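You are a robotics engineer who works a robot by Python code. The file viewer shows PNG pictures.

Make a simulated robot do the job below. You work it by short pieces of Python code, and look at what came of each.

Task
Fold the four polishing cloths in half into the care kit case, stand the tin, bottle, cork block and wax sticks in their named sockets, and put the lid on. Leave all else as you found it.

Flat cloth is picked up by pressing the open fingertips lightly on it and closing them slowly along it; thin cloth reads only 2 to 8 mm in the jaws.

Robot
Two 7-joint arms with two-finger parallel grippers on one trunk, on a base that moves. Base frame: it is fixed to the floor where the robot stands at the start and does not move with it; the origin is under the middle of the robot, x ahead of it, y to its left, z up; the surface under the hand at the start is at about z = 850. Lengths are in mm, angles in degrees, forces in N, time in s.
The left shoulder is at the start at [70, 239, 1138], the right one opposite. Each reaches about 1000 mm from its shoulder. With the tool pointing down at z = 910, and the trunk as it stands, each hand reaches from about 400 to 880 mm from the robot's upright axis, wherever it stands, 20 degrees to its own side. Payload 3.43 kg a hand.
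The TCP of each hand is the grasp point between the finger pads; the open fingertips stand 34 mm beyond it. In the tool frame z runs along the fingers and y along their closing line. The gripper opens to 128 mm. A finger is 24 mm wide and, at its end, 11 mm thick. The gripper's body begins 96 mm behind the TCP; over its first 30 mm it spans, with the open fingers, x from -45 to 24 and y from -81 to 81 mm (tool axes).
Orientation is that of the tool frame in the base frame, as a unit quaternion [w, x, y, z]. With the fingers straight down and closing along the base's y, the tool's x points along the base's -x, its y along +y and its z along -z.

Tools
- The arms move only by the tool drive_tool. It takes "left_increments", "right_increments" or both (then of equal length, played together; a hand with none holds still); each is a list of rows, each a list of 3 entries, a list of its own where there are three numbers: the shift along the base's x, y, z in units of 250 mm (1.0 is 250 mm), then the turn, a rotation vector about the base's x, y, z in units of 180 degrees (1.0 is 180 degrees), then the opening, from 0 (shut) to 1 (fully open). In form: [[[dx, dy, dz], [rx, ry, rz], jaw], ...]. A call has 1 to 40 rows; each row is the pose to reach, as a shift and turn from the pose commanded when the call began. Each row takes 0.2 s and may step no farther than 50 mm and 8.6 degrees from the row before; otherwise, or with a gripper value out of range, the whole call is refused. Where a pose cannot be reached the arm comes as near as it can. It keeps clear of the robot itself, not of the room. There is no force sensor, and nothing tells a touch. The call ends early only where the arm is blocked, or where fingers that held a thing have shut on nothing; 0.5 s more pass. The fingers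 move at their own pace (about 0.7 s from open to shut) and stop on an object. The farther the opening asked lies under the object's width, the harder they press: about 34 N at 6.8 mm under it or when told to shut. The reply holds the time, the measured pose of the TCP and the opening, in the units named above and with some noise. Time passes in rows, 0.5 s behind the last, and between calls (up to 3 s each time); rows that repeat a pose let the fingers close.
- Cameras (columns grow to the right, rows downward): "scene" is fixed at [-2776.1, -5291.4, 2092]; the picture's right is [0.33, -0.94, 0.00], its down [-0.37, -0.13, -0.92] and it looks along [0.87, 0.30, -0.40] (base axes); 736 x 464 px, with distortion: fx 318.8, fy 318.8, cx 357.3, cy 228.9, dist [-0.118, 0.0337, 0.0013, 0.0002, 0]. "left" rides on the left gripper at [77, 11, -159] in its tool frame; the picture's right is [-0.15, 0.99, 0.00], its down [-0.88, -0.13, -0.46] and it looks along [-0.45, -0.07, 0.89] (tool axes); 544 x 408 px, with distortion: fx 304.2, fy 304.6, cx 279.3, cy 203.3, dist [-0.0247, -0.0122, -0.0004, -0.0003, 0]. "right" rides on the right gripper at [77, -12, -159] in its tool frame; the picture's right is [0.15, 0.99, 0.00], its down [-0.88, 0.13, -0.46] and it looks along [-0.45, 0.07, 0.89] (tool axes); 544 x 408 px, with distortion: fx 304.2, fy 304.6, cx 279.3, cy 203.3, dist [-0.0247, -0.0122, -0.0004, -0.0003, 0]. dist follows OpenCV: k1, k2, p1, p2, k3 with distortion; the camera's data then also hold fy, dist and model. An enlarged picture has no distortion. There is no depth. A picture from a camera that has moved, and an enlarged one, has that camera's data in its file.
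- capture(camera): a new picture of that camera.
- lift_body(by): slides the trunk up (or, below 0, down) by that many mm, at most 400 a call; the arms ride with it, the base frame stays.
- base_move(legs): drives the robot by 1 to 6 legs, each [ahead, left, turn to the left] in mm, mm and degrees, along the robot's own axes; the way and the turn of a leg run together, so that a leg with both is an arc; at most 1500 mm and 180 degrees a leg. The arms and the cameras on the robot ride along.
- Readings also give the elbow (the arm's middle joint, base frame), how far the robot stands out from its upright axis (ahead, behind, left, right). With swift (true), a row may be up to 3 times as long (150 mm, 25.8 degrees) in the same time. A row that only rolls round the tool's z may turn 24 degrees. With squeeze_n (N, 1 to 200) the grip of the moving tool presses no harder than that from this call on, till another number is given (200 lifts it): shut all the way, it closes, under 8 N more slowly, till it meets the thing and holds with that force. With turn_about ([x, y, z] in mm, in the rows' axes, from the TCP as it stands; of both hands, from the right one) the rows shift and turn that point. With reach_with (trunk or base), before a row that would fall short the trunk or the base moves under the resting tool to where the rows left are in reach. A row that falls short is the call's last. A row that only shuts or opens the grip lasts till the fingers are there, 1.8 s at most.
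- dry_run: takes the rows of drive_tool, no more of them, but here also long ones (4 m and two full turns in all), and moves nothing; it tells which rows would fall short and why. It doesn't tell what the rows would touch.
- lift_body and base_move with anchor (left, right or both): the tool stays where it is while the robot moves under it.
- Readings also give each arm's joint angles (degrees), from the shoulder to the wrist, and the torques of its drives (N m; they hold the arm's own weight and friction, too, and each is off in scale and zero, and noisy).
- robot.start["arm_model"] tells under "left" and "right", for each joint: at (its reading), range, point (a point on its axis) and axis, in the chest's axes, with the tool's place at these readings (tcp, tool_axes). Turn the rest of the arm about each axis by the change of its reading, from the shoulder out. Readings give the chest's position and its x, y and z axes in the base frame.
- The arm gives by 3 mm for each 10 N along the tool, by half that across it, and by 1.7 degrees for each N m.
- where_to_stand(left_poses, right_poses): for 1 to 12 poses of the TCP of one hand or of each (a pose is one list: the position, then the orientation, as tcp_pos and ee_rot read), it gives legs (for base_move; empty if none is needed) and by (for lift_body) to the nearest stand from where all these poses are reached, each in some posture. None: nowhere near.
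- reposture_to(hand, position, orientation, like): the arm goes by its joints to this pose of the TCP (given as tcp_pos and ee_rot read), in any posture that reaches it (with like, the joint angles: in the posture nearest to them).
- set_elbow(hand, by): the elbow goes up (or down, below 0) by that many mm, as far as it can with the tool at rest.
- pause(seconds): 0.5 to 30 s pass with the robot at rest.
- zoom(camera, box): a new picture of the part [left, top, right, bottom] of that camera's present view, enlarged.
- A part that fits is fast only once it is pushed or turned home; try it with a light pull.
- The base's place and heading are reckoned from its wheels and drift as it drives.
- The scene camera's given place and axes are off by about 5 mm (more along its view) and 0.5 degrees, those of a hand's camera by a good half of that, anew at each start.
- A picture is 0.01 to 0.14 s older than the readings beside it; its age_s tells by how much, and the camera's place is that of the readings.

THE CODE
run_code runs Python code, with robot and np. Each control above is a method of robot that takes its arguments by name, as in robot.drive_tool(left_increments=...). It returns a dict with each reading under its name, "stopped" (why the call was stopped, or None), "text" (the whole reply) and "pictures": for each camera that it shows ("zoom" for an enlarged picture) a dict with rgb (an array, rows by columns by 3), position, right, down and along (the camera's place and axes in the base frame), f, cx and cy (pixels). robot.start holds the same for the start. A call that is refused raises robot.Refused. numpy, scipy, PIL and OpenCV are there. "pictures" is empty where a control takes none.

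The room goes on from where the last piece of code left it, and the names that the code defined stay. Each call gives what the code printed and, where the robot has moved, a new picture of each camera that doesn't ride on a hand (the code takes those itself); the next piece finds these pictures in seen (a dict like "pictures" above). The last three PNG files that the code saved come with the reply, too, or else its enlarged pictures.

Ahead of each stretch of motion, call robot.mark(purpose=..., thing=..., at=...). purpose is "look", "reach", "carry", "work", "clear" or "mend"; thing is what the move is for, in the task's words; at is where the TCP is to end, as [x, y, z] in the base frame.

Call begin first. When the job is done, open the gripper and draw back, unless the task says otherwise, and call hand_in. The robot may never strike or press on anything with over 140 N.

Request:
begin()

```text
The code runs in /workdir/runs/start0.
time: 0.0
left_tcp_pos: [425.9, 463.4, 1102.9]
left_ee_rot: [0.0, 0.0, 1.0, 0.0]
left_grip_width: 127.9
left_joint angles: [-3.8, 120.0, 14.1, 116.9, 120.8, -84.4, 30.3]
left_joint torques: [10.25, 17.49, 8.14, -3.79, 0.07, -0.1, 0.03]
left_elbow: [116.0, 606.0, 1357.0]
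right_tcp_pos: [626.3, 34.7, 1084.7]
right_ee_rot: [-0.001, 0.0, 1.0, -0.001]
right_grip_width: 127.9
right_joint angles: [108.8, 8.3, -90.4, 76.8, -72.5, 96.3, -110.5]
right_joint torques: [27.84, 1.51, 10.43, 0.25, 0.3, -0.04, -0.27]
right_elbow: [476.0, -269.0, 1276.0]
trunk travel left (down, up): [-619.0, 321.0]
robot x, y, heading: [0.8, -0.5, -0.2]
stands out: [680.0, 300.0, 700.0, 340.0]
chest position: [4.0, 2.1, 1138.1]
chest axes: [[1.0, 0.0, -0.0035], [0.0, 1.0, -0.0019], [0.0035, 0.0019, 1.0]]
at 0 s; pictures: scene
```

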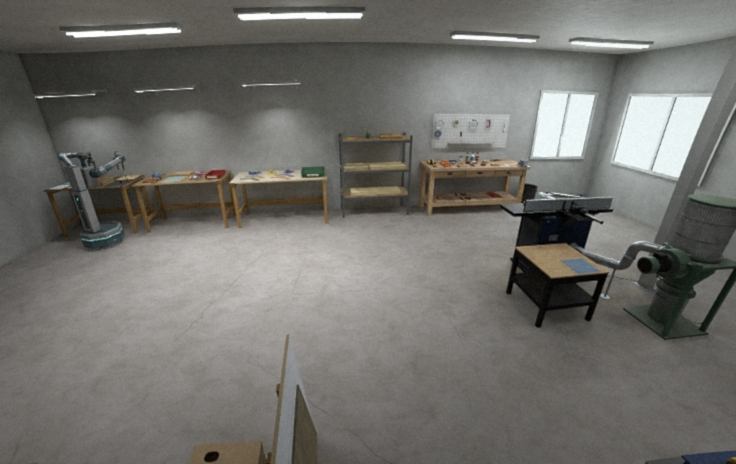

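```python
from PIL import Image
import json
def save(p,name):
    Image.fromarray(np.asarray(p['rgb']).astype(np.uint8)).save(name)
print(robot.start.keys())
print(robot.start['arm_model'])
for c in ['left','right']:
    r=robot.capture(camera=c)
    p=r['pictures'][c]; save(p,c+'.png')
    print({k:v for k,v in p.items() if k!='rgb'})
r=robot.zoom(camera='scene',box=[30,130,210,260])
save(r['pictures']['zoom'],'z.png')
print(r['text'])
```

```text
dict_keys(['stopped', 'text', 'time', 'left_tcp_pos', 'left_ee_rot', 'left_grip_width', 'left_joint angles', 'left_joint torques', 'left_elbow', 'right_tcp_pos', 'right_ee_rot', 'right_grip_width', 'right_joint angles', 'right_joint torques', 'right_elbow', 'trunk travel left (down, up)', 'robot x, y, heading', 'stands out', 'chest position', 'chest axes', 'pictures', 'arm_model'])
{'left': {'at': [-3.81, 120.02, 14.13, 116.94, 120.76, -84.4, 30.3], 'range': [[-66.0, 170.0], [-23.0, 147.0], [-147.0, 147.0], [2.0, 144.0], [-164.0, 164.0], [-115.0, 115.0], [-172.0, 172.0]], 'point': [[66.0, 161.2, 0.9], [66.0, 237.3, 1.0], [70.0, 348.5, 65.4], [111.5, 603.9, 220.5], [219.5, 573.3, 227.2], [416.5, 458.6, 205.9], [416.8, 458.8, 150.9]], 'axis': [[0.0, -1.0, -0.0019], [0.998, 0.0001, -0.0629], [-0.0314, -0.8649, -0.5009], [0.1909, 0.4867, -0.8524], [-0.8604, 0.501, 0.0934], [-0.5037, -0.8638, -0.0061], [-0.0067, -0.0032, 1.0]], 'slides': [False, False, False, False, False, False, False], 'tcp': [418.1, 459.3, -30.1], 'tool_axes': [[-1.0, -0.0009, -0.0067], [-0.0009, 1.0, 0.0032], [0.0067, 0.0032, -1.0]]}, 'right': {'at': [108.75, 8.28, -90.38, 76.85, -72.52, 96.32, -110.54], 'range': [[-66.0, 170.0], [-23.0, 147.0], [-147.0, 147.0], [2.0, 144.0], [-164.0, 164.0], [-115.0, 115.0], [-172.0, 172.0]], 'point': [[66.0, -165.4, 0.3], [66.0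, -241.5, 0.1], [186.3, -260.1, 41.4], [471.4, -271.2, 139.1], [537.6, -182.9, 161.3], [617.2, 30.1, 187.5], [617.5, 30.3, 132.5]], 'axis': [[0.0, -1.0, -0.0019], [0.3248, 0.0018, -0.9458], [0.9359, -0.1446, 0.3212], [-0.3239, 0.0048, 0.9461], [0.3476, 0.9306, 0.1143], [-0.9366, 0.3505, -0.0049], [0.0061, 0.0023, -1.0]], 'slides': [False, False, False, False, False, False, False], 'tcp': [618.6, 30.7, -48.5], 'tool_axes': [[-1.0, -0.0005, -0.0061], [-0.0005, 1.0, 0.0023], [0.0061, 0.0023, -1.0]]}}
{'position': array([ 349.3,  475.1, 1261.9]), 'right': array([1.466e-01, 9.892e-01, 7.000e-04]), 'down': array([ 0.8804, -0.1308,  0.4558]), 'along': array([ 0.451 , -0.0662, -0.8901]), 'f': 304.2, 'cx': 279.3, 'cy': 203.3, 'fy': 304.6, 'dist': array([-0.0247, -0.0122, -0.0004, -0.0003,  0.    ]), 'model': 'radial', 'age_s': 0.022}
{'position': array([ 549.6,   23.5, 1243.9]), 'right': array([-1.458e-01,  9.893e-01, -2.000e-04]), 'down': array([0.8807, 0.13  , 0.4555]), 'along': array([ 0.4506,  0.0662, -0.8903]), 'f': 304.2, 'cx': 279.3, 'cy': 203.3, 'fy': 304.6, 'dist': array([-0.0247, -0.0122, -0.0004, -0.0003,  0.    ]), 'model': 'radial', 'age_s': 0.041}
3.19 times; it has an f, cx and cy of its own
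at 0 s; pictures: left.png, right.png, z.png
```

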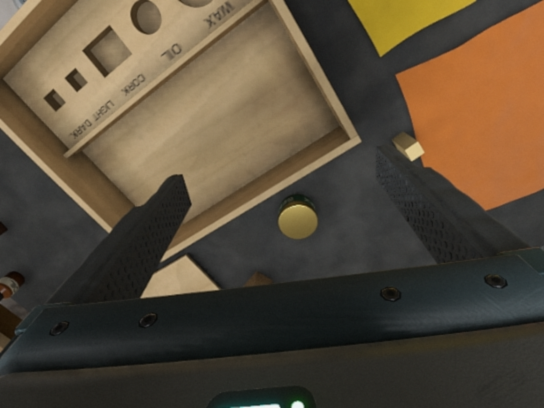

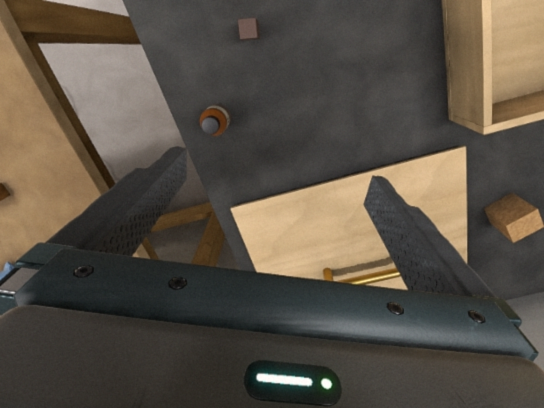

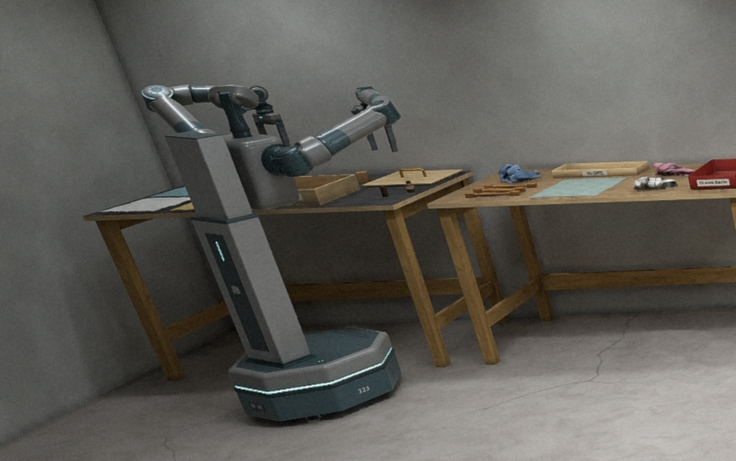

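```python
r=robot.zoom(camera='scene',box=[35,155,155,215]); save(r['pictures']['zoom'],'z.png'); print({k:v for k,v in r['pictures']['zoom'].items() if k!='rgb'})
r=robot.zoom(camera='left',box=[0,0,300,225]); save(r['pictures']['zoom'],'z1.png'); print({k:v for k,v in r['pictures']['zoom'].items() if k!='rgb'}, r['pictures']['zoom']['rgb'].shape)
r=robot.zoom(camera='left',box=[244,0,544,300]); save(r['pictures']['zoom'],'z2.png')
```

```text
{'position': array([-2776.1, -5291.4,  2092. ]), 'right': array([ 0.3309, -0.9436,  0.    ]), 'down': array([-0.374 , -0.1312, -0.9181]), 'along': array([ 0.8664,  0.3038, -0.3964]), 'f': 1614.1, 'cx': 1810.1, 'cy': 476.5, 'age_s': 0.049}
{'position': array([ 349.3,  475.1, 1261.9]), 'right': array([1.466e-01, 9.892e-01, 7.000e-04]), 'down': array([ 0.8804, -0.1308,  0.4558]), 'along': array([ 0.451 , -0.0662, -0.8901]), 'f': 519.8, 'cx': 507.9, 'cy': 370.0, 'age_s': 0.022} (410, 544, 3)
at 0 s; pictures: z.png, z1.png, z2.png
```

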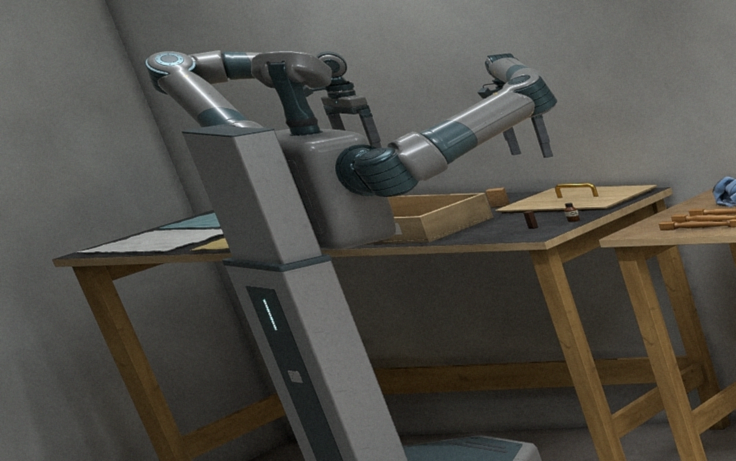

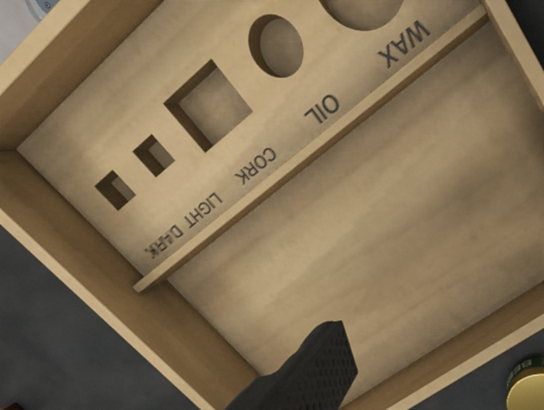

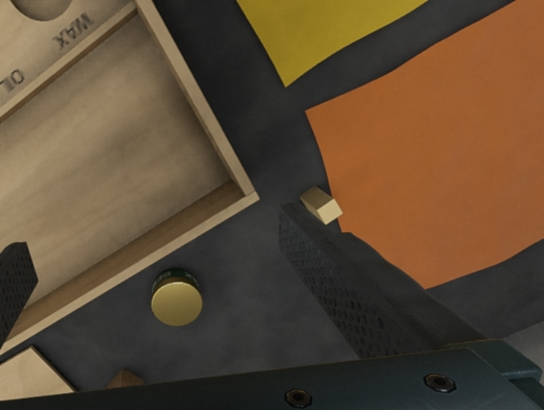

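```python
import cv2
from scipy.spatial.transform import Rotation as Rot
def camK(p):
    K=np.array([[p['f'],0,p['cx']],[0,p.get('fy',p['f']),p['cy']],[0,0,1.]])
    d=np.array(p['dist'],float) if 'dist' in p else np.zeros(5)
    R=np.array([p['right'],p['down'],p['along']],float)
    return K,d,R,np.array(p['position'],float)
def ray(p,u,v):
    K,d,R,C=camK(p)
    n=cv2.undistortPointsIter(np.array([[[u,v]]],float),K,d,None,None,(cv2.TERM_CRITERIA_COUNT|cv2.TERM_CRITERIA_EPS,50,1e-9))[0,0]
    w=R.T@np.array([n[0],n[1],1.]); return C,w/np.linalg.norm(w)
def onz(p,u,v,z):
    C,w=ray(p,u,v); return C+w*(z-C[2])/w[2]
def proj(p,P):
    K,d,R,C=camK(p); P=np.asarray(P,float); sh=P.shape[:-1]
    Q=(P.reshape(-1,3)-C)@R.T
    x=Q[:,0]/Q[:,2]; y=Q[:,1]/Q[:,2]; r2=x*x+y*y
    k=1+d[0]*r2+d[1]*r2**2+d[4]*r2**3
    xd=x*k+2*d[2]*x*y+d[3]*(r2+2*x*x); yd=y*k+d[2]*(r2+2*y*y)+2*d[3]*x*y
    uv=np.stack([K[0,0]*xd+K[0,2],K[1,1]*yd+K[1,2]],-1)
    uv[(Q[:,2]<=0)|((r2>2.6)&(d[0]!=0))]=-1e4
    return uv.reshape(*sh,2)
def tri(obs):
    A=np.zeros((3,3));b=np.zeros(3)
    for p,u,v in obs:
        C,w=ray(p,u,v); M=np.eye(3)-np.outer(w,w); A+=M;b+=M@C
    X=np.linalg.solve(A,b)
    return X,[np.round(proj(p,X)-[u,v],1) for p,u,v in obs]
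def ortho(p,z,xr,yr,s=1.0,grid=100):
    # picture: up = +x, left = +y
    xs=np.arange(xr[1],xr[0],-1/s); ys=np.arange(yr[1],yr[0],-1/s)
    X,Y=np.meshgrid(xs,ys,indexing='ij')
    uv=proj(p,np.stack([X,Y,np.full_like(X,z)],-1)).astype(np.float32)
    im=cv2.remap(np.asarray(p['rgb']).astype(np.uint8),uv[...,0],uv[...,1],cv2.INTER_CUBIC)
    if grid: im=drawgrid(im,xr,yr,s,grid)
    return im
def drawgrid(im,xr,yr,s,grid):
    im=np.ascontiguousarray(im); ov=im.copy()
    for x in range(int(np.ceil(xr[0]/grid)*grid),int(xr[1])+1,grid):
        r=int(round((xr[1]-x)*s)); cv2.line(ov,(0,r),(im.shape[1],r),(0,255,255),1); cv2.putText(im,str(x),(2,r-2),0,0.4,(255,255,0),1);cv2.putText(ov,str(x),(2,r-2),0,0.4,(255,255,0),1)
    for y in range(int(np.ceil(yr[0]/grid)*grid),int(yr[1])+1,grid):
        c=int(round((yr[1]-y)*s)); cv2.line(ov,(c,0),(c,im.shape[0]),(0,255,255),1); cv2.putText(im,str(y),(c+2,12),0,0.4,(255,255,0),1);cv2.putText(ov,str(y),(c+2,12),0,0.4,(255,255,0),1)
    return cv2.addWeighted(im,0.7,ov,0.3,0)
def cap(c): return robot.capture(camera=c)['pictures'][c]
def zm(c,box): return robot.zoom(camera=c,box=[int(b) for b in box])['pictures']['zoom']
def sv(im,n): Image.fromarray(np.asarray(im).astype(np.uint8)).save(n)
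L0=cap('left');R0=cap('right');S0=zm('scene',[35,155,155,215])
xr=(100,1300);yr=(-400,1400)
sv(ortho(L0,850,xr,yr,0.6),'a.png');sv(ortho(R0,850,xr,yr,0.6),'b.png');sv(ortho(S0,850,xr,(-400,1900),0.5),'c.png')
```

```text
at 0 s; pictures: a.png, b.png, c.png
```

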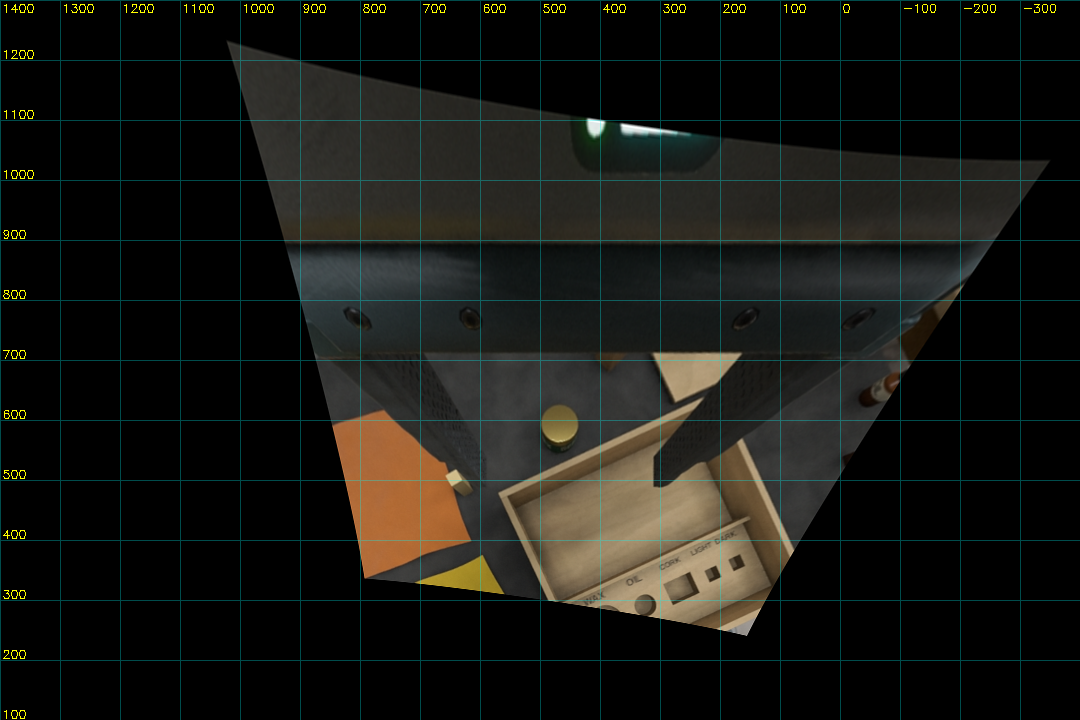

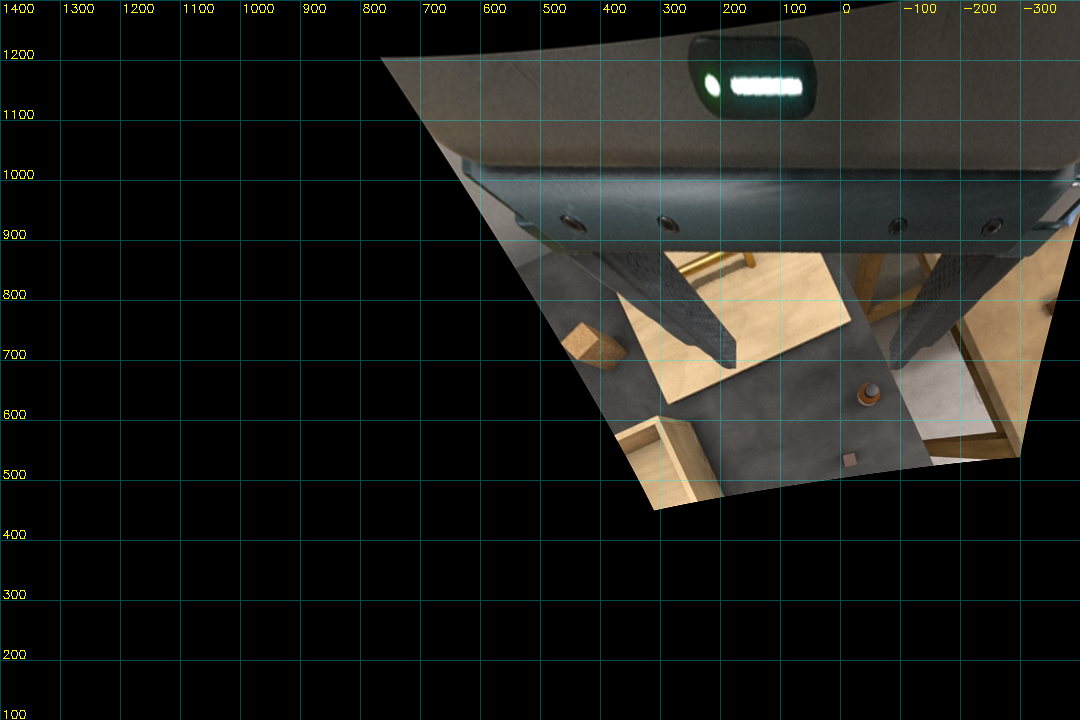

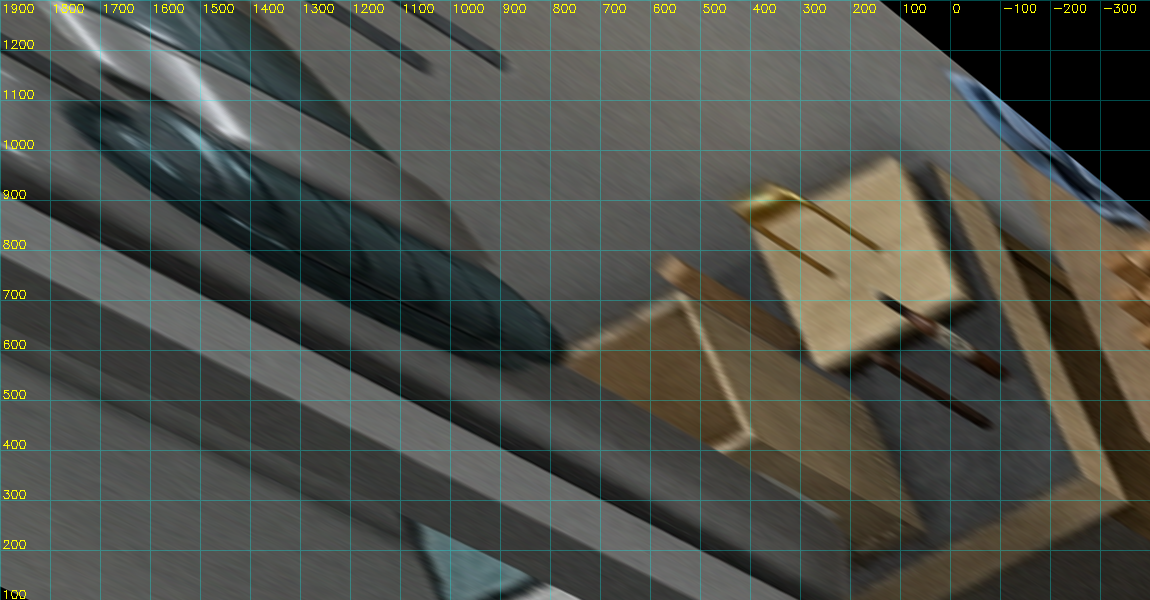

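```python
S1=zm('scene',[35,170,105,215]); sv(S1['rgb'],'a.png')
sv(ortho(S0,850,(-500,1100),(-400,1700),0.5),'c.png')
S2=zm('scene',[90,160,150,200]); sv(S2['rgb'],'b.png')
```

```text
at 0 s; pictures: a.png, c.png, b.png
```

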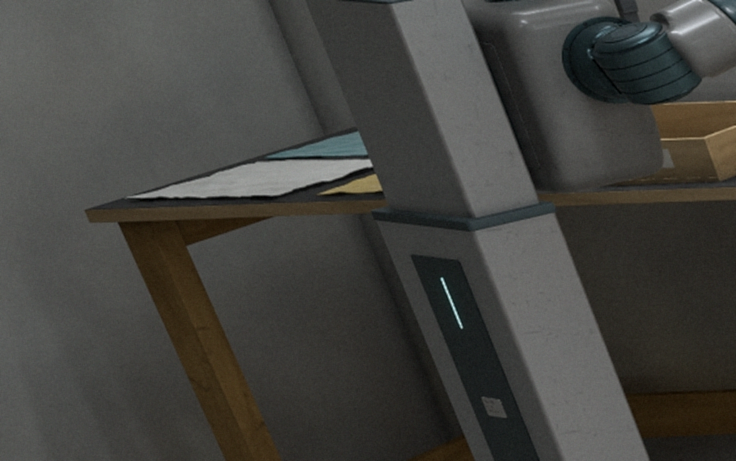

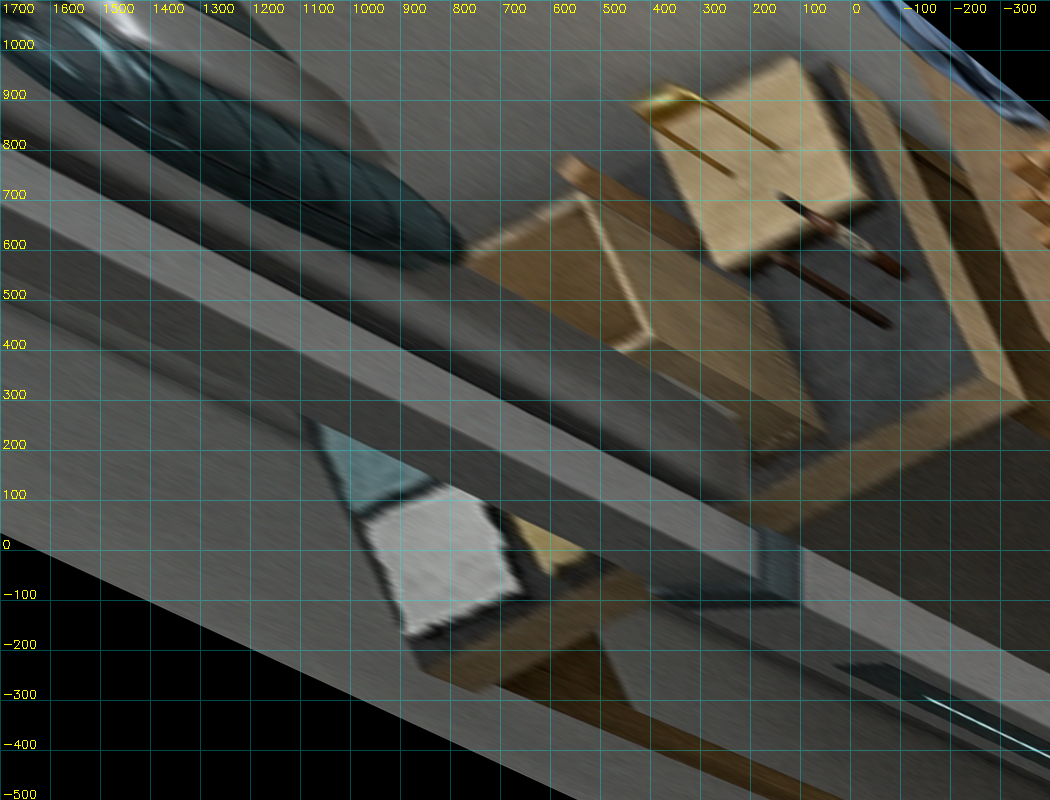

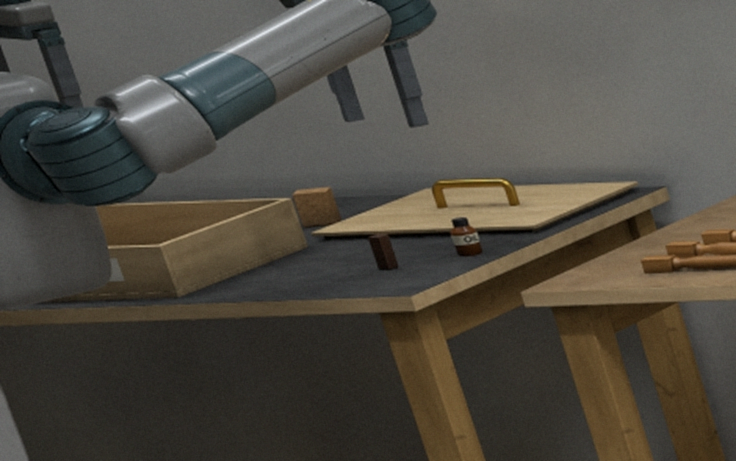

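```python
S3=zm('scene',[0,180,180,290]); sv(S3['rgb'],'a.png')
sv(ortho(S3,0,(-1500,1500),(-1500,2200),0.28,grid=250),'b.png')
S4=zm('scene',[140,150,250,210]); sv(S4['rgb'],'c.png')
```

```text
at 0 s; pictures: a.png, b.png, c.png
```

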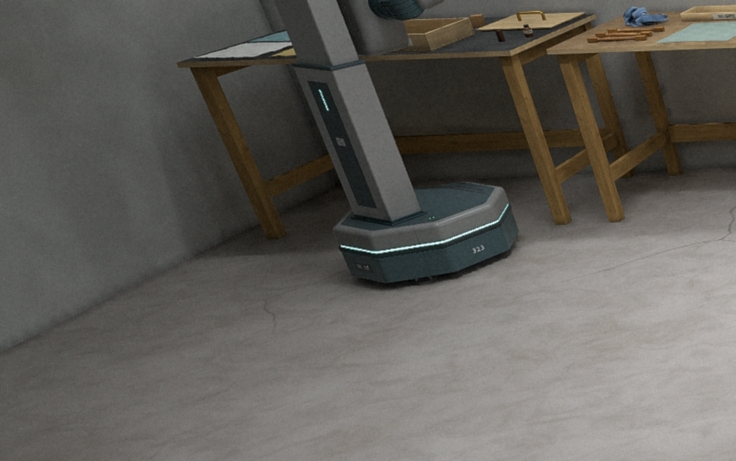

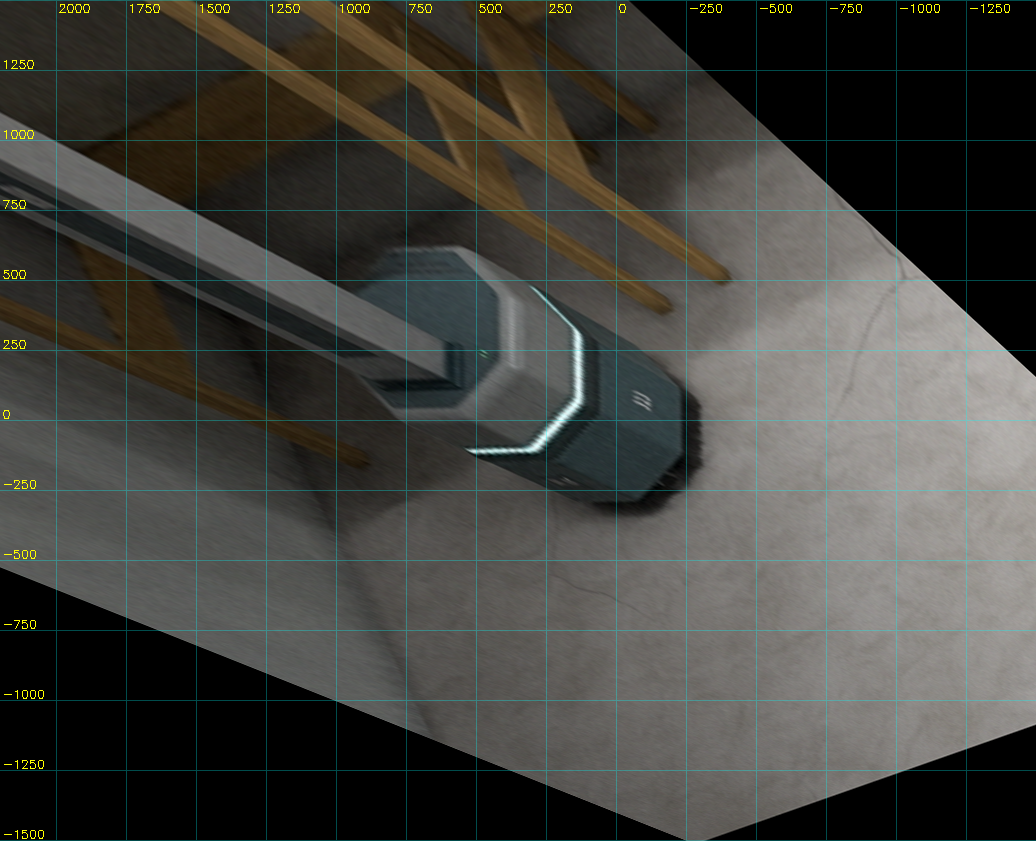

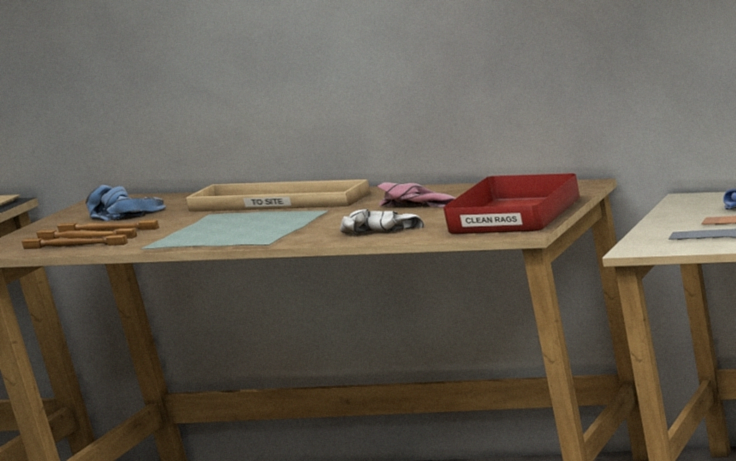

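```python
def crop(p,box,k=4):
    im=np.asarray(p['rgb']).astype(np.uint8)[box[1]:box[3],box[0]:box[2]]
    return cv2.resize(im,None,fx=k,fy=k,interpolation=cv2.INTER_CUBIC)
sv(crop(L0,[0,0,544,330],2),'a.png'); sv(crop(R0,[0,0,544,330],2),'b.png')
d=robot.dry_run(left_increments=[[[0.4,0,0],[0,0,0],1]])
print(d['text']); print(d.keys())
```

```text
every row is in reach
dict_keys(['stopped', 'text', 'every row is in reach', 'pictures'])
at 0 s; pictures: scene, a.png, b.png
```

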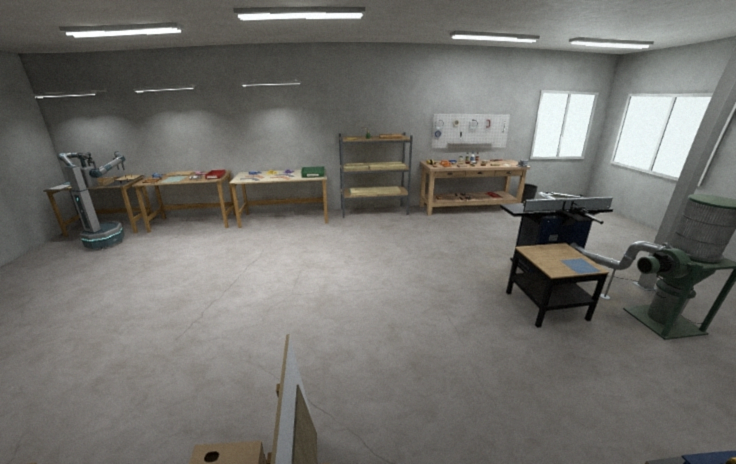

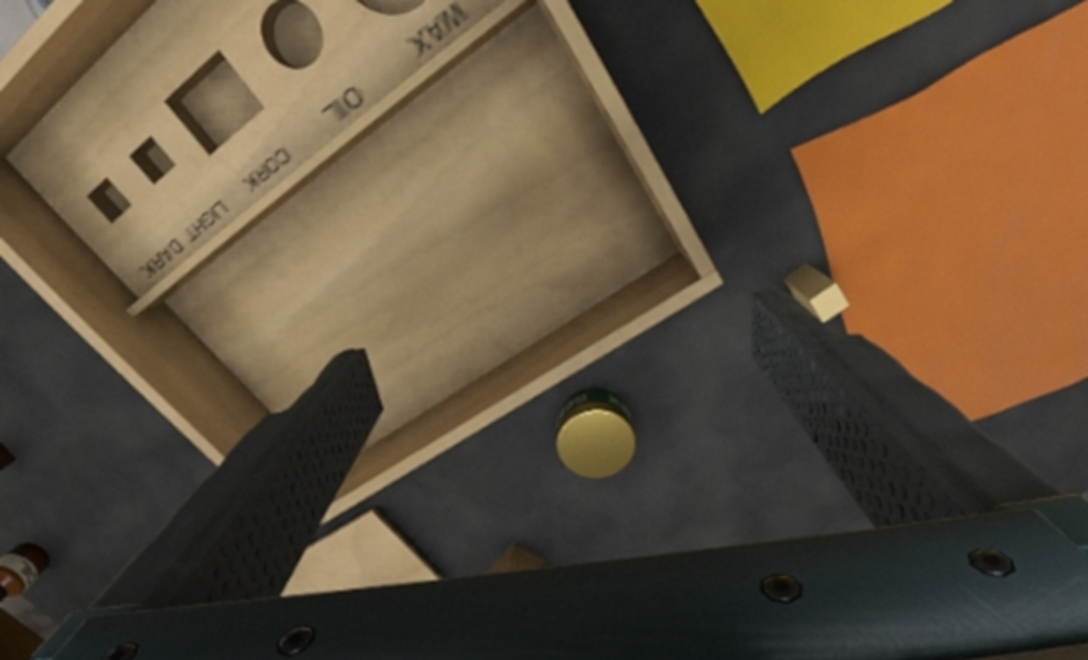

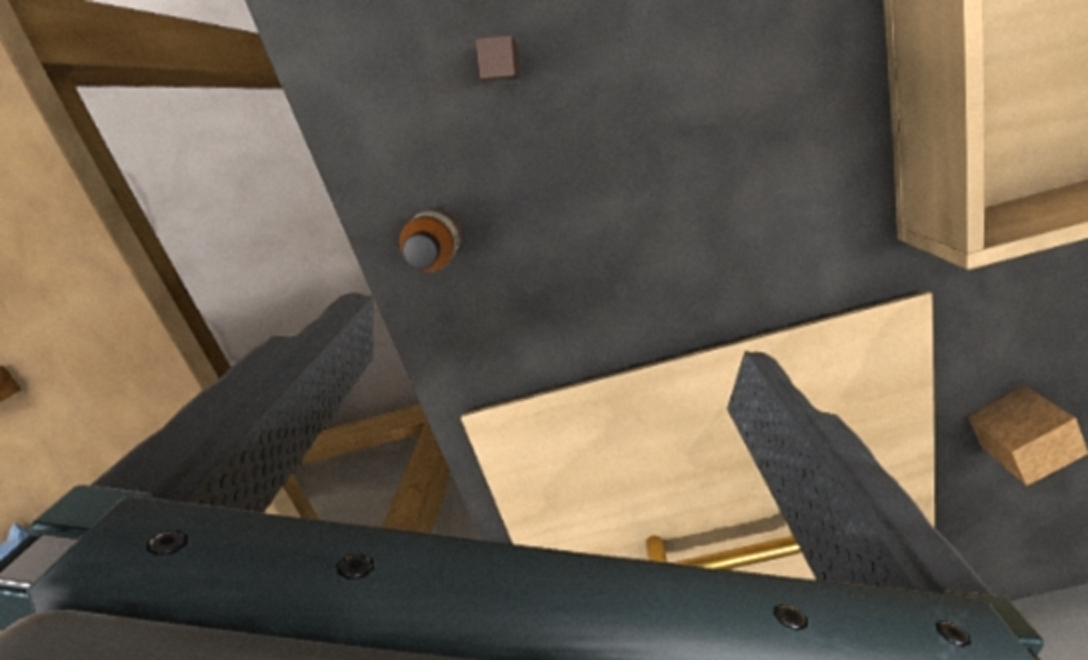

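```python
np.set_printoptions(precision=1,suppress=True,linewidth=160)
h=lambda a:(a+0.5)/2-0.5
print('lid corner',tri([(L0,h(372),h(510)),(R0,h(932),h(293))]))
print('cork bottom corner',tri([(L0,h(511),h(544)),(R0,h(1031),h(387))]))
for z in (848,850,852): print('case bottom corner',onz(R0,h(898),h(239),z))
for z in (910,920,925,930,935): print(z,onz(R0,h(968),h(268),z),onz(L0,h(722),h(283),z), onz(L0,h(320),h(524),z),onz(L0,h(565),h(0),z))
for z in (860,865): print('lid',onz(R0,h(932),h(293),z),onz(R0,h(461),h(415),z))
print('table edge',onz(R0,h(246),h(0),850),onz(R0,h(470),h(535),850))
print('orange',onz(L0,h(792),h(150),851),onz(L0,h(974),h(420),851),'yellow',onz(L0,h(761),h(113),851))
AM=robot.start['arm_model']
def fk(side,q):
    m=AM[side]; Rm=np.eye(3); t=np.zeros(3); pts=[];ax=[]
    for i in range(7):
        a=np.array(m['axis'][i]);a=a/np.linalg.norm(a);p=np.array(m['point'][i])
        pts.append(Rm@p+t); ax.append(Rm@a)
        Ri=Rot.from_rotvec(a*np.radians(q[i]-m['at'][i])).as_matrix()
        t=Rm@(p-Ri@p)+t; Rm=Rm@Ri
    return Rm@np.array(m['tcp'])+t, Rm@np.array(m['tool_axes']).T, np.array(pts), np.array(ax)
for s in ('left','right'):
    P,Rm,pts,ax=fk(s,[0,0,0,0,0,0,0]); print(s,P,Rm,pts,ax)
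```

```text
lid corner (array([624.7, 280.7, 860. ]), [array([0.3, 0.5]), array([-0.2, -0.7])])
cork bottom corner (array([679.7, 385.5, 855.3]), [array([0.3, 0.6]), array([-0.2, -0.7])])
case bottom corner [597.3 252.2 848. ]
case bottom corner [597.1 251.  850. ]
case bottom corner [596.8 249.8 852. ]
910 [598.8 262.2 910. ] [460.5 556.1 910. ] [596.2 263.7 910. ] [307.1 484.6 910. ]
920 [597.3 255.1 920. ] [457.3 553.8 920. ] [589.2 269.7 920. ] [308.3 484.3 920. ]
925 [596.6 251.5 925. ] [455.7 552.6 925. ] [585.7 272.7 925. ] [308.9 484.2 925. ]
930 [595.8 247.9 930. ] [454.1 551.5 930. ] [582.2 275.7 930. ] [309.5 484.  930. ]
935 [595.1 244.4 935. ] [452.6 550.3 935. ] [578.7 278.7 935. ] [310.1 483.9 935. ]
lid [625.5 281.3 860. ] [760.4 -16.3 860. ]
lid [624.5 277.9 865. ] [757.6 -15.8 865. ]
table edge [ 524.9 -154.9  850. ] [875.5  -2.1 850. ]
orange [399.6 616.1 851. ] [616.3 762.8 851. ] yellow [375.5 596.8 851. ]
left [   69.7   239.  -1000. ] [[-1. -0.  0.]
 [-0.  1.  0.]
 [-0.  0. -1.]] [[  66.   161.2    0.9]
 [  66.   237.3    1. ]
 [  66.4  237.5 -127.6]
 [ 100.1  238.1 -427.3]
 [  67.9  238.2 -535.1]
 [  68.8  238.7 -764. ]
 [  69.   238.8 -819. ]] [[ 0. -1. -0.]
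 [ 1. -0.  0.]
 [-0. -0.  1.]
 [ 0. -1. -0.]
 [-0. -0.  1.]
 [ 0. -1. -0.]
 [-0. -0.  1.]]
right [   69.4  -239.6 -1000.8] [[-1. -0.  0.]
 [-0.  1.  0.]
 [-0.  0. -1.]] [[  66.  -165.4    0.3]
 [  65.9 -241.5    0.2]
 [  66.4 -241.3 -128.4]
 [ 100.1 -240.7 -428.1]
 [  67.8 -240.5 -535.9]
 [  68.6 -240.  -764.8]
 [  68.8 -239.9 -819.8]] [[ 0. -1. -0.]
 [-1.  0. -0.]
 [ 0.  0. -1.]
 [ 0. -1. -0.]
 [ 0.  0. -1.]
 [ 0. -1. -0.]
 [ 0.  0. -1.]]
at 0 s; pictures: none, as the robot has not moved
```

```python
from scipy.optimize import least_squares
pts=[((624.7,280.7,860),(313,233)),((760.4,-16.3,860),(543,228)),((596.6,251,926),(291,198)),((597,251,850),(307,248))]
print([ (proj(S2,P),uv) for P,uv in pts])
def rotcam(p,rv):
    q=dict(p); Rr=Rot.from_rotvec(rv).as_matrix()
    for k in ('right','down','along'): q[k]=Rr@np.array(p[k])
    return q
sol=least_squares(lambda rv:np.concatenate([proj(rotcam(S2,rv),P)-uv for P,uv in pts]+[rv*300]),np.zeros(3)); print(np.degrees(sol.x),sol.fun)
srv=sol.x
TH=np.radians(25.1); U=np.array([np.cos(TH),np.sin(TH),0]); V=np.array([-np.sin(TH),np.cos(TH),0]); Z=np.array([0,0,1.])
def touv(P): P=np.asarray(P,float); return np.array([P@U,P@V,P[2]])
def B(u,v,z): return U*u+V*v+Z*z
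s1=rotcam(S1,srv); s2=rotcam(S2,srv); s3=rotcam(S3,srv)
for n,uv in dict(benchNL=(85,209),whiteNL=(124,198),whiteFL=(256,162),whiteNR=(277,196),blueNL=(264,157),yellowNL=(316,194)).items(): print(n,touv(onz(s1,*uv,850)))
for n,uv in dict(benchNR=(414,296),benchFR=(667,186),lidFR=(637,183),caseNRbot=(178,296),stick=(389,269),bottle=(469,254)).items(): print(n,touv(onz(s2,*uv,850)))
print('caseNRtop',touv(onz(s2,159,246,926)))
for n,uv in dict(wall1=(0,353),wall2=(190,259),legNL=(274,238),legNR=(561,223)).items(): print(n,touv(onz(s3,*uv,0)))
# chest outline: box overlay
s0=rotcam(S0,srv); im=np.ascontiguousarray(S0['rgb']).astype(np.uint8).copy()
for x in (-60,0,60,100,140):
  for z in (880,920,1200):
    a=proj(s0,[x,-150,z]); cv2.circle(im,(int(a[0]),int(a[1])),2,(255,0,0),-1)
sv(im,'a.png')
im=np.ascontiguousarray(S3['rgb']).astype(np.uint8).copy()
for r_,c in ((300,(255,0,0)),(350,(255,255,0))):
  for t in np.radians(np.arange(0,360,10)):
    a=proj(s3,[r_*np.cos(t),r_*np.sin(t),190]); cv2.circle(im,(int(a[0]),int(a[1])),1,c,-1)
sv(cv2.resize(im[130:320,280:600],None,fx=3,fy=3),'b.png')
```

```text
[(array([339.7, 216.8]), (313, 233)), (array([558.5, 212.3]), (543, 228)), (array([320.9, 180.7]), (291, 198)), (array([336.8, 228.6]), (307, 248))]
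[ 0.1 -0.1 -0.3] [ 0.8  1.1 -8.9  0.9  3.8 -0.1  3.9 -2.1  0.7 -0.7 -1.7]
benchNL [259.1 926.3 850. ]
whiteNL [329.6 922.  850. ]
whiteFL [573.8 899.  850. ]
whiteNR [314.2 668.4 850. ]
blueNL [611.7 914.5 850. ]
yellowNL [320.9 611.6 850. ]
benchNR [ 304.3 -372.6  850. ]
benchFR [1020.9 -361.5  850. ]
lidFR [1050.3 -299.1  850. ]
caseNRbot [343.6 -24.2 850. ]
stick [ 478.8 -237.7  850. ]
bottle [ 564.  -304.3  850. ]
caseNRtop [340.5 -24.1 926. ]
wall1 [-693.4 1088.1    0. ]
wall2 [ 119.  1090.7    0. ]
legNL [321.6 900.6   0. ]
legNR [ 358.4 -319.4    0. ]
at 0 s; pictures: a.png, b.png
```

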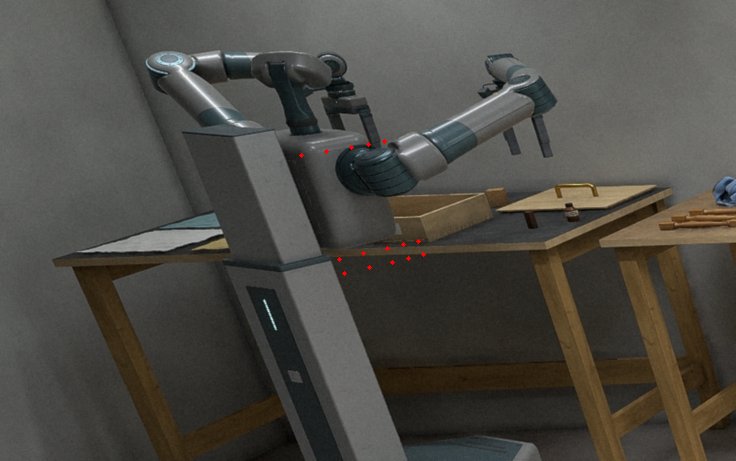

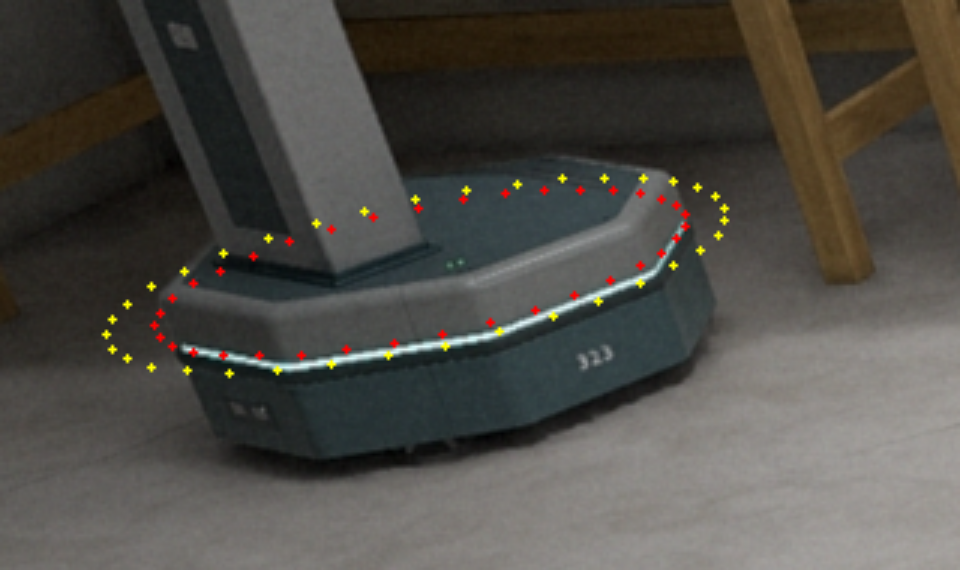

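```python
def toolR(xhead,tilt=0,tilt_axis=None):
    a=np.radians(xhead); x=np.array([np.cos(a),np.sin(a),0]); z=np.array([0,0,-1.]); y=np.cross(z,x)
    Rm=np.array([x,y,z]).T
    if tilt: Rm=Rot.from_rotvec(np.asarray(tilt_axis,float)*np.radians(tilt)).as_matrix()@Rm
    return Rm
LIM=np.array(AM['left']['range'])
def aik(side,P,Rm,sw):
    # approximate analytic IK in chest frame; sw swivel: 0 = elbow outward level, +90 = up. returns q (main shoulder branch, j6<0), elbow
    sg=1 if side=='left' else -1
    S=np.array([66,239*sg,0.5]); W=P-Rm[:,2]*236; d=np.linalg.norm(W-S)
    a=np.hypot(428.3,34); b=np.hypot(336.7,31.3)
    if d>a+b-6 or d<200: return None
    n=(W-S)/d; l=(a*a-b*b+d*d)/(2*d); r=np.sqrt(a*a-l*l)
    o=np.cross(Z,n)*sg; o/=np.linalg.norm(o); up=np.cross(n,o)*sg
    e=o*np.cos(np.radians(sw))+up*np.sin(np.radians(sw)); E=S+n*l+e*r
    ax=np.cross(E-S,W-E); ax/=np.linalg.norm(ax)
    ua=Rot.from_rotvec(-ax*np.arctan2(34,428.3)).apply((E-S)/a)
    fa=Rot.from_rotvec(ax*np.arctan2(31.3,336.7)).apply((W-E)/b)
    j4=np.degrees(np.arctan2(np.cross(ua,fa)@ax,ua@fa))
    j2=np.degrees(np.arcsin(ua[1]*sg)); j1=np.degrees(np.arctan2(ua[0],-ua[2]))
    R12=Rot.from_rotvec([0,-np.radians(j1),0])*Rot.from_rotvec([sg*np.radians(j2),0,0])
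    al=R12.inv().apply(ax); j3=np.degrees(np.arctan2(al[0],-al[1]))*sg
    R4=R12*Rot.from_rotvec([0,0,sg*np.radians(j3)])*Rot.from_rotvec([0,-np.radians(j4),0])
    M=R4.inv().as_matrix()@Rm@np.diag([-1,1,-1.])
    A,Bb,C=Rot.from_matrix(M).as_euler('ZYZ',degrees=True)
    q=np.array([j1,j2,j3,j4,A*sg,-Bb,C*sg]); return q,E
def margin(q): return np.min(np.minimum(q-LIM[:,0],LIM[:,1]-q))
def altw(q):
    w=lambda a:(a+180)%360-180
    q=q.copy(); q[4]=w(q[4]+180); q[5]*=-1; q[6]=w(q[6]+180); return q
q,E=aik('right',np.array(AM['right']['tcp']),toolR(180),25); print(q,altw(q),E, fk('right',q)[:2])
q,E=aik('left',np.array(AM['left']['tcp']),toolR(180),45); print(q,altw(q),E, fk('left',q)[:2])
def stand_eval(u0,v0,th,zc,verbose=False):
    Rz=Rot.from_euler('z',th,degrees=True).as_matrix(); O=np.array([u0,v0,zc]); out=[]
    T=[('white',450,785,0),('blue',740,785,0),('yellow',460,485,0),('orange',731,540,9),('bay',560,142,0)]
    worst=99
    for n,u,v,a in T:
        for side,sg in (('left',1),('right',-1)):
          for z in (884,1080):
            dv=np.array([-np.sin(np.radians(a)),np.cos(np.radians(a)),0])
            P=np.array([u,v,z])+dv*95*sg; best=None
            for sw in range(-45,91,15):
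                r=aik(side,Rz.T@(P-O),Rz.T@toolR(90*sg+a),sw)
                if r is None: continue
                Ew=Rz@r[1]+O; m=margin(r[0])
                if Ew[1]>970 or Ew[2]<1050: continue
                m=min(m,(r[0][3]-15))
                if best is None or m>best[0]: best=(m,sw,r[0],Ew)
            if best is None:
                worst=-99
                if verbose: print(n,side,z,'none')
                else: return worst
            else:
                worst=min(worst,best[0])
                if verbose: print(n,side,z,round(best[0]),best[1],best[2],best[3])
    return worst
res=[]
for u0 in (30,70,110):
  for v0 in (400,450,500):
    for th in (0,10,20):
      for zc in (1138,1238,1338):
        res.append((stand_eval(u0,v0,th,zc),u0,v0,th,zc))
res.sort(reverse=True); print(res[:12])
stand_eval(*res[0][1:],verbose=True)
```

```text
[ 118.     7.4 -105.4   76.7  119.7  -86.3   64.5] [ 118.     7.4 -105.4   76.7  -60.3   86.3 -115.5] [ 449.  -261.7  194. ] (array([619.5,  26.3, -45.5]), array([[-1., -0.,  0.],
       [-0.,  1.,  0.],
       [-0.,  0., -1.]]))
[178.7  39.7 174.6 116.7 135.7 -65.2  14.2] [ 178.7   39.7  174.6  116.7  -44.3   65.2 -165.8] [107.4 515.2 327. ] (array([417.5, 458.4, -26.7]), array([[-1.,  0.,  0.],
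       [ 0.,  1.,  0.],
       [-0.,  0., -1.]]))
[(np.float64(-10.153807499055972), 110, 450, 0, 1138), (np.float64(-11.21669017518684), 110, 450, 0, 1238), (np.float64(-16.0), 110, 400, 10, 1138), (np.float64(-16.49957598738831), 70, 450, 20, 1138), (np.float64(-17.06082060109756), 110, 400, 10, 1238), (np.float64(-17.126496704661207), 110, 450, 10, 1138), (np.float64(-17.6552390318229), 70, 400, 20, 1238), (np.float64(-18.510453132943553), 70, 500, 0, 1238), (np.float64(-19.707035587182872), 70, 450, 10, 1138), (np.float64(-19.72836124019642), 110, 500, 0, 1238), (np.float64(-20.03593002653406), 70, 400, 20, 1338), (np.float64(-20.112654539377843), 70, 400, 20, 1138)]
white left 884 -10 75 [153.3  31.7 157.2 139.9  97.5 -15.1 -43.5] [ 364.4  925.2 1444. ]
white left 1080 -9 75 [ 179.2   15.2  153.3  132.3  160.   -41.8 -102.5] [ 211.8  816.2 1547.3]
white right 884 5 0 [ 88.5 -17.9 -91.8  98.7  88.4 -88.9  26.6] [ 572.9  375.1 1127.1]
white right 1080 7 30 [124.2 -15.8 -91.1  92.5 122.8 -78.9  14.8] [ 509.6  360.6 1364.1]
blue left 884 -6 45 [ 124.    42.2 -153.4   88.7  121.1  -55.7  -67.5] [ 464.5  965.4 1296.5]
blue left 1080 -10 45 [ 142.    37.1 -157.1   82.4  134.8  -72.8  -76.2] [ 416.   936.8 1394.6]
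blue right 884 1 0 [ 88.5 -22.2 -91.   40.9  89.4 -88.7 -26.9] [ 559.7  404.  1128.1]
blue right 1080 -5 15 [108.3 -27.7 -93.3  25.3 107.7 -99.5 -36. ] [ 521.6  440.2 1250.8]
yellow left 884 -1 0 [ 87.6  35.  -91.5 145.   86.5 -89.9  20. ] [ 545.8  907.1 1122.3]
yellow left 1080 7 -15 [  97.4   31.2  -60.9  136.9  119.4 -106.8   21.8] [ 552.5  885.3 1203.9]
yellow right 884 4 0 [ 88.   23.  -91.8 139.6  86.9 -89.7  26.7] [ 583.3   75.2 1123.5]
yellow right 1080 12 0 [107.7  23.5 -74.2 132.  117.4 -95.3  22.1] [ 559.8   70.1 1270.5]
orange left 884 38 15 [ 100.7   35.5 -108.7  100.6   96.5  -76.3  -18.1] [ 538.9  911.6 1196.2]
orange left 1080 26 15 [ 118.5   33.9 -105.9   94.4  113.3  -89.1  -24. ] [ 508.8  900.9 1308.6]
orange right 884 36 15 [  97.6   12.7 -104.9   83.6   99.   -77.9  -30. ] [ 598.5  149.1 1186. ]
orange right 1080 32 30 [ 120.2    9.6 -112.1   77.   122.9  -82.6  -39.7] [ 551.8  170.5 1342.7]
bay left 884 12 0 [ 88.6 -11.  -91.4  89.3  88.6 -88.9  10.4] [ 589.8  573.8 1127.4]
bay left 1080 12 15 [112.6 -10.9 -87.5  83.  112.3 -90.8   4.5] [ 557.7  574.7 1299.2]
bay right 884 19 0 [ 84.   74.6 -86.2 125.2  87.6 -89.3 -39.5] [ 321.8 -192.9 1125.5]
bay right 1080 17 0 [ 135.3   69.  -115.4  118.5  111.7  -98.   -42.5] [ 314.4 -177.9 1257.5]
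at 0 s; pictures: none, as the robot has not moved
```

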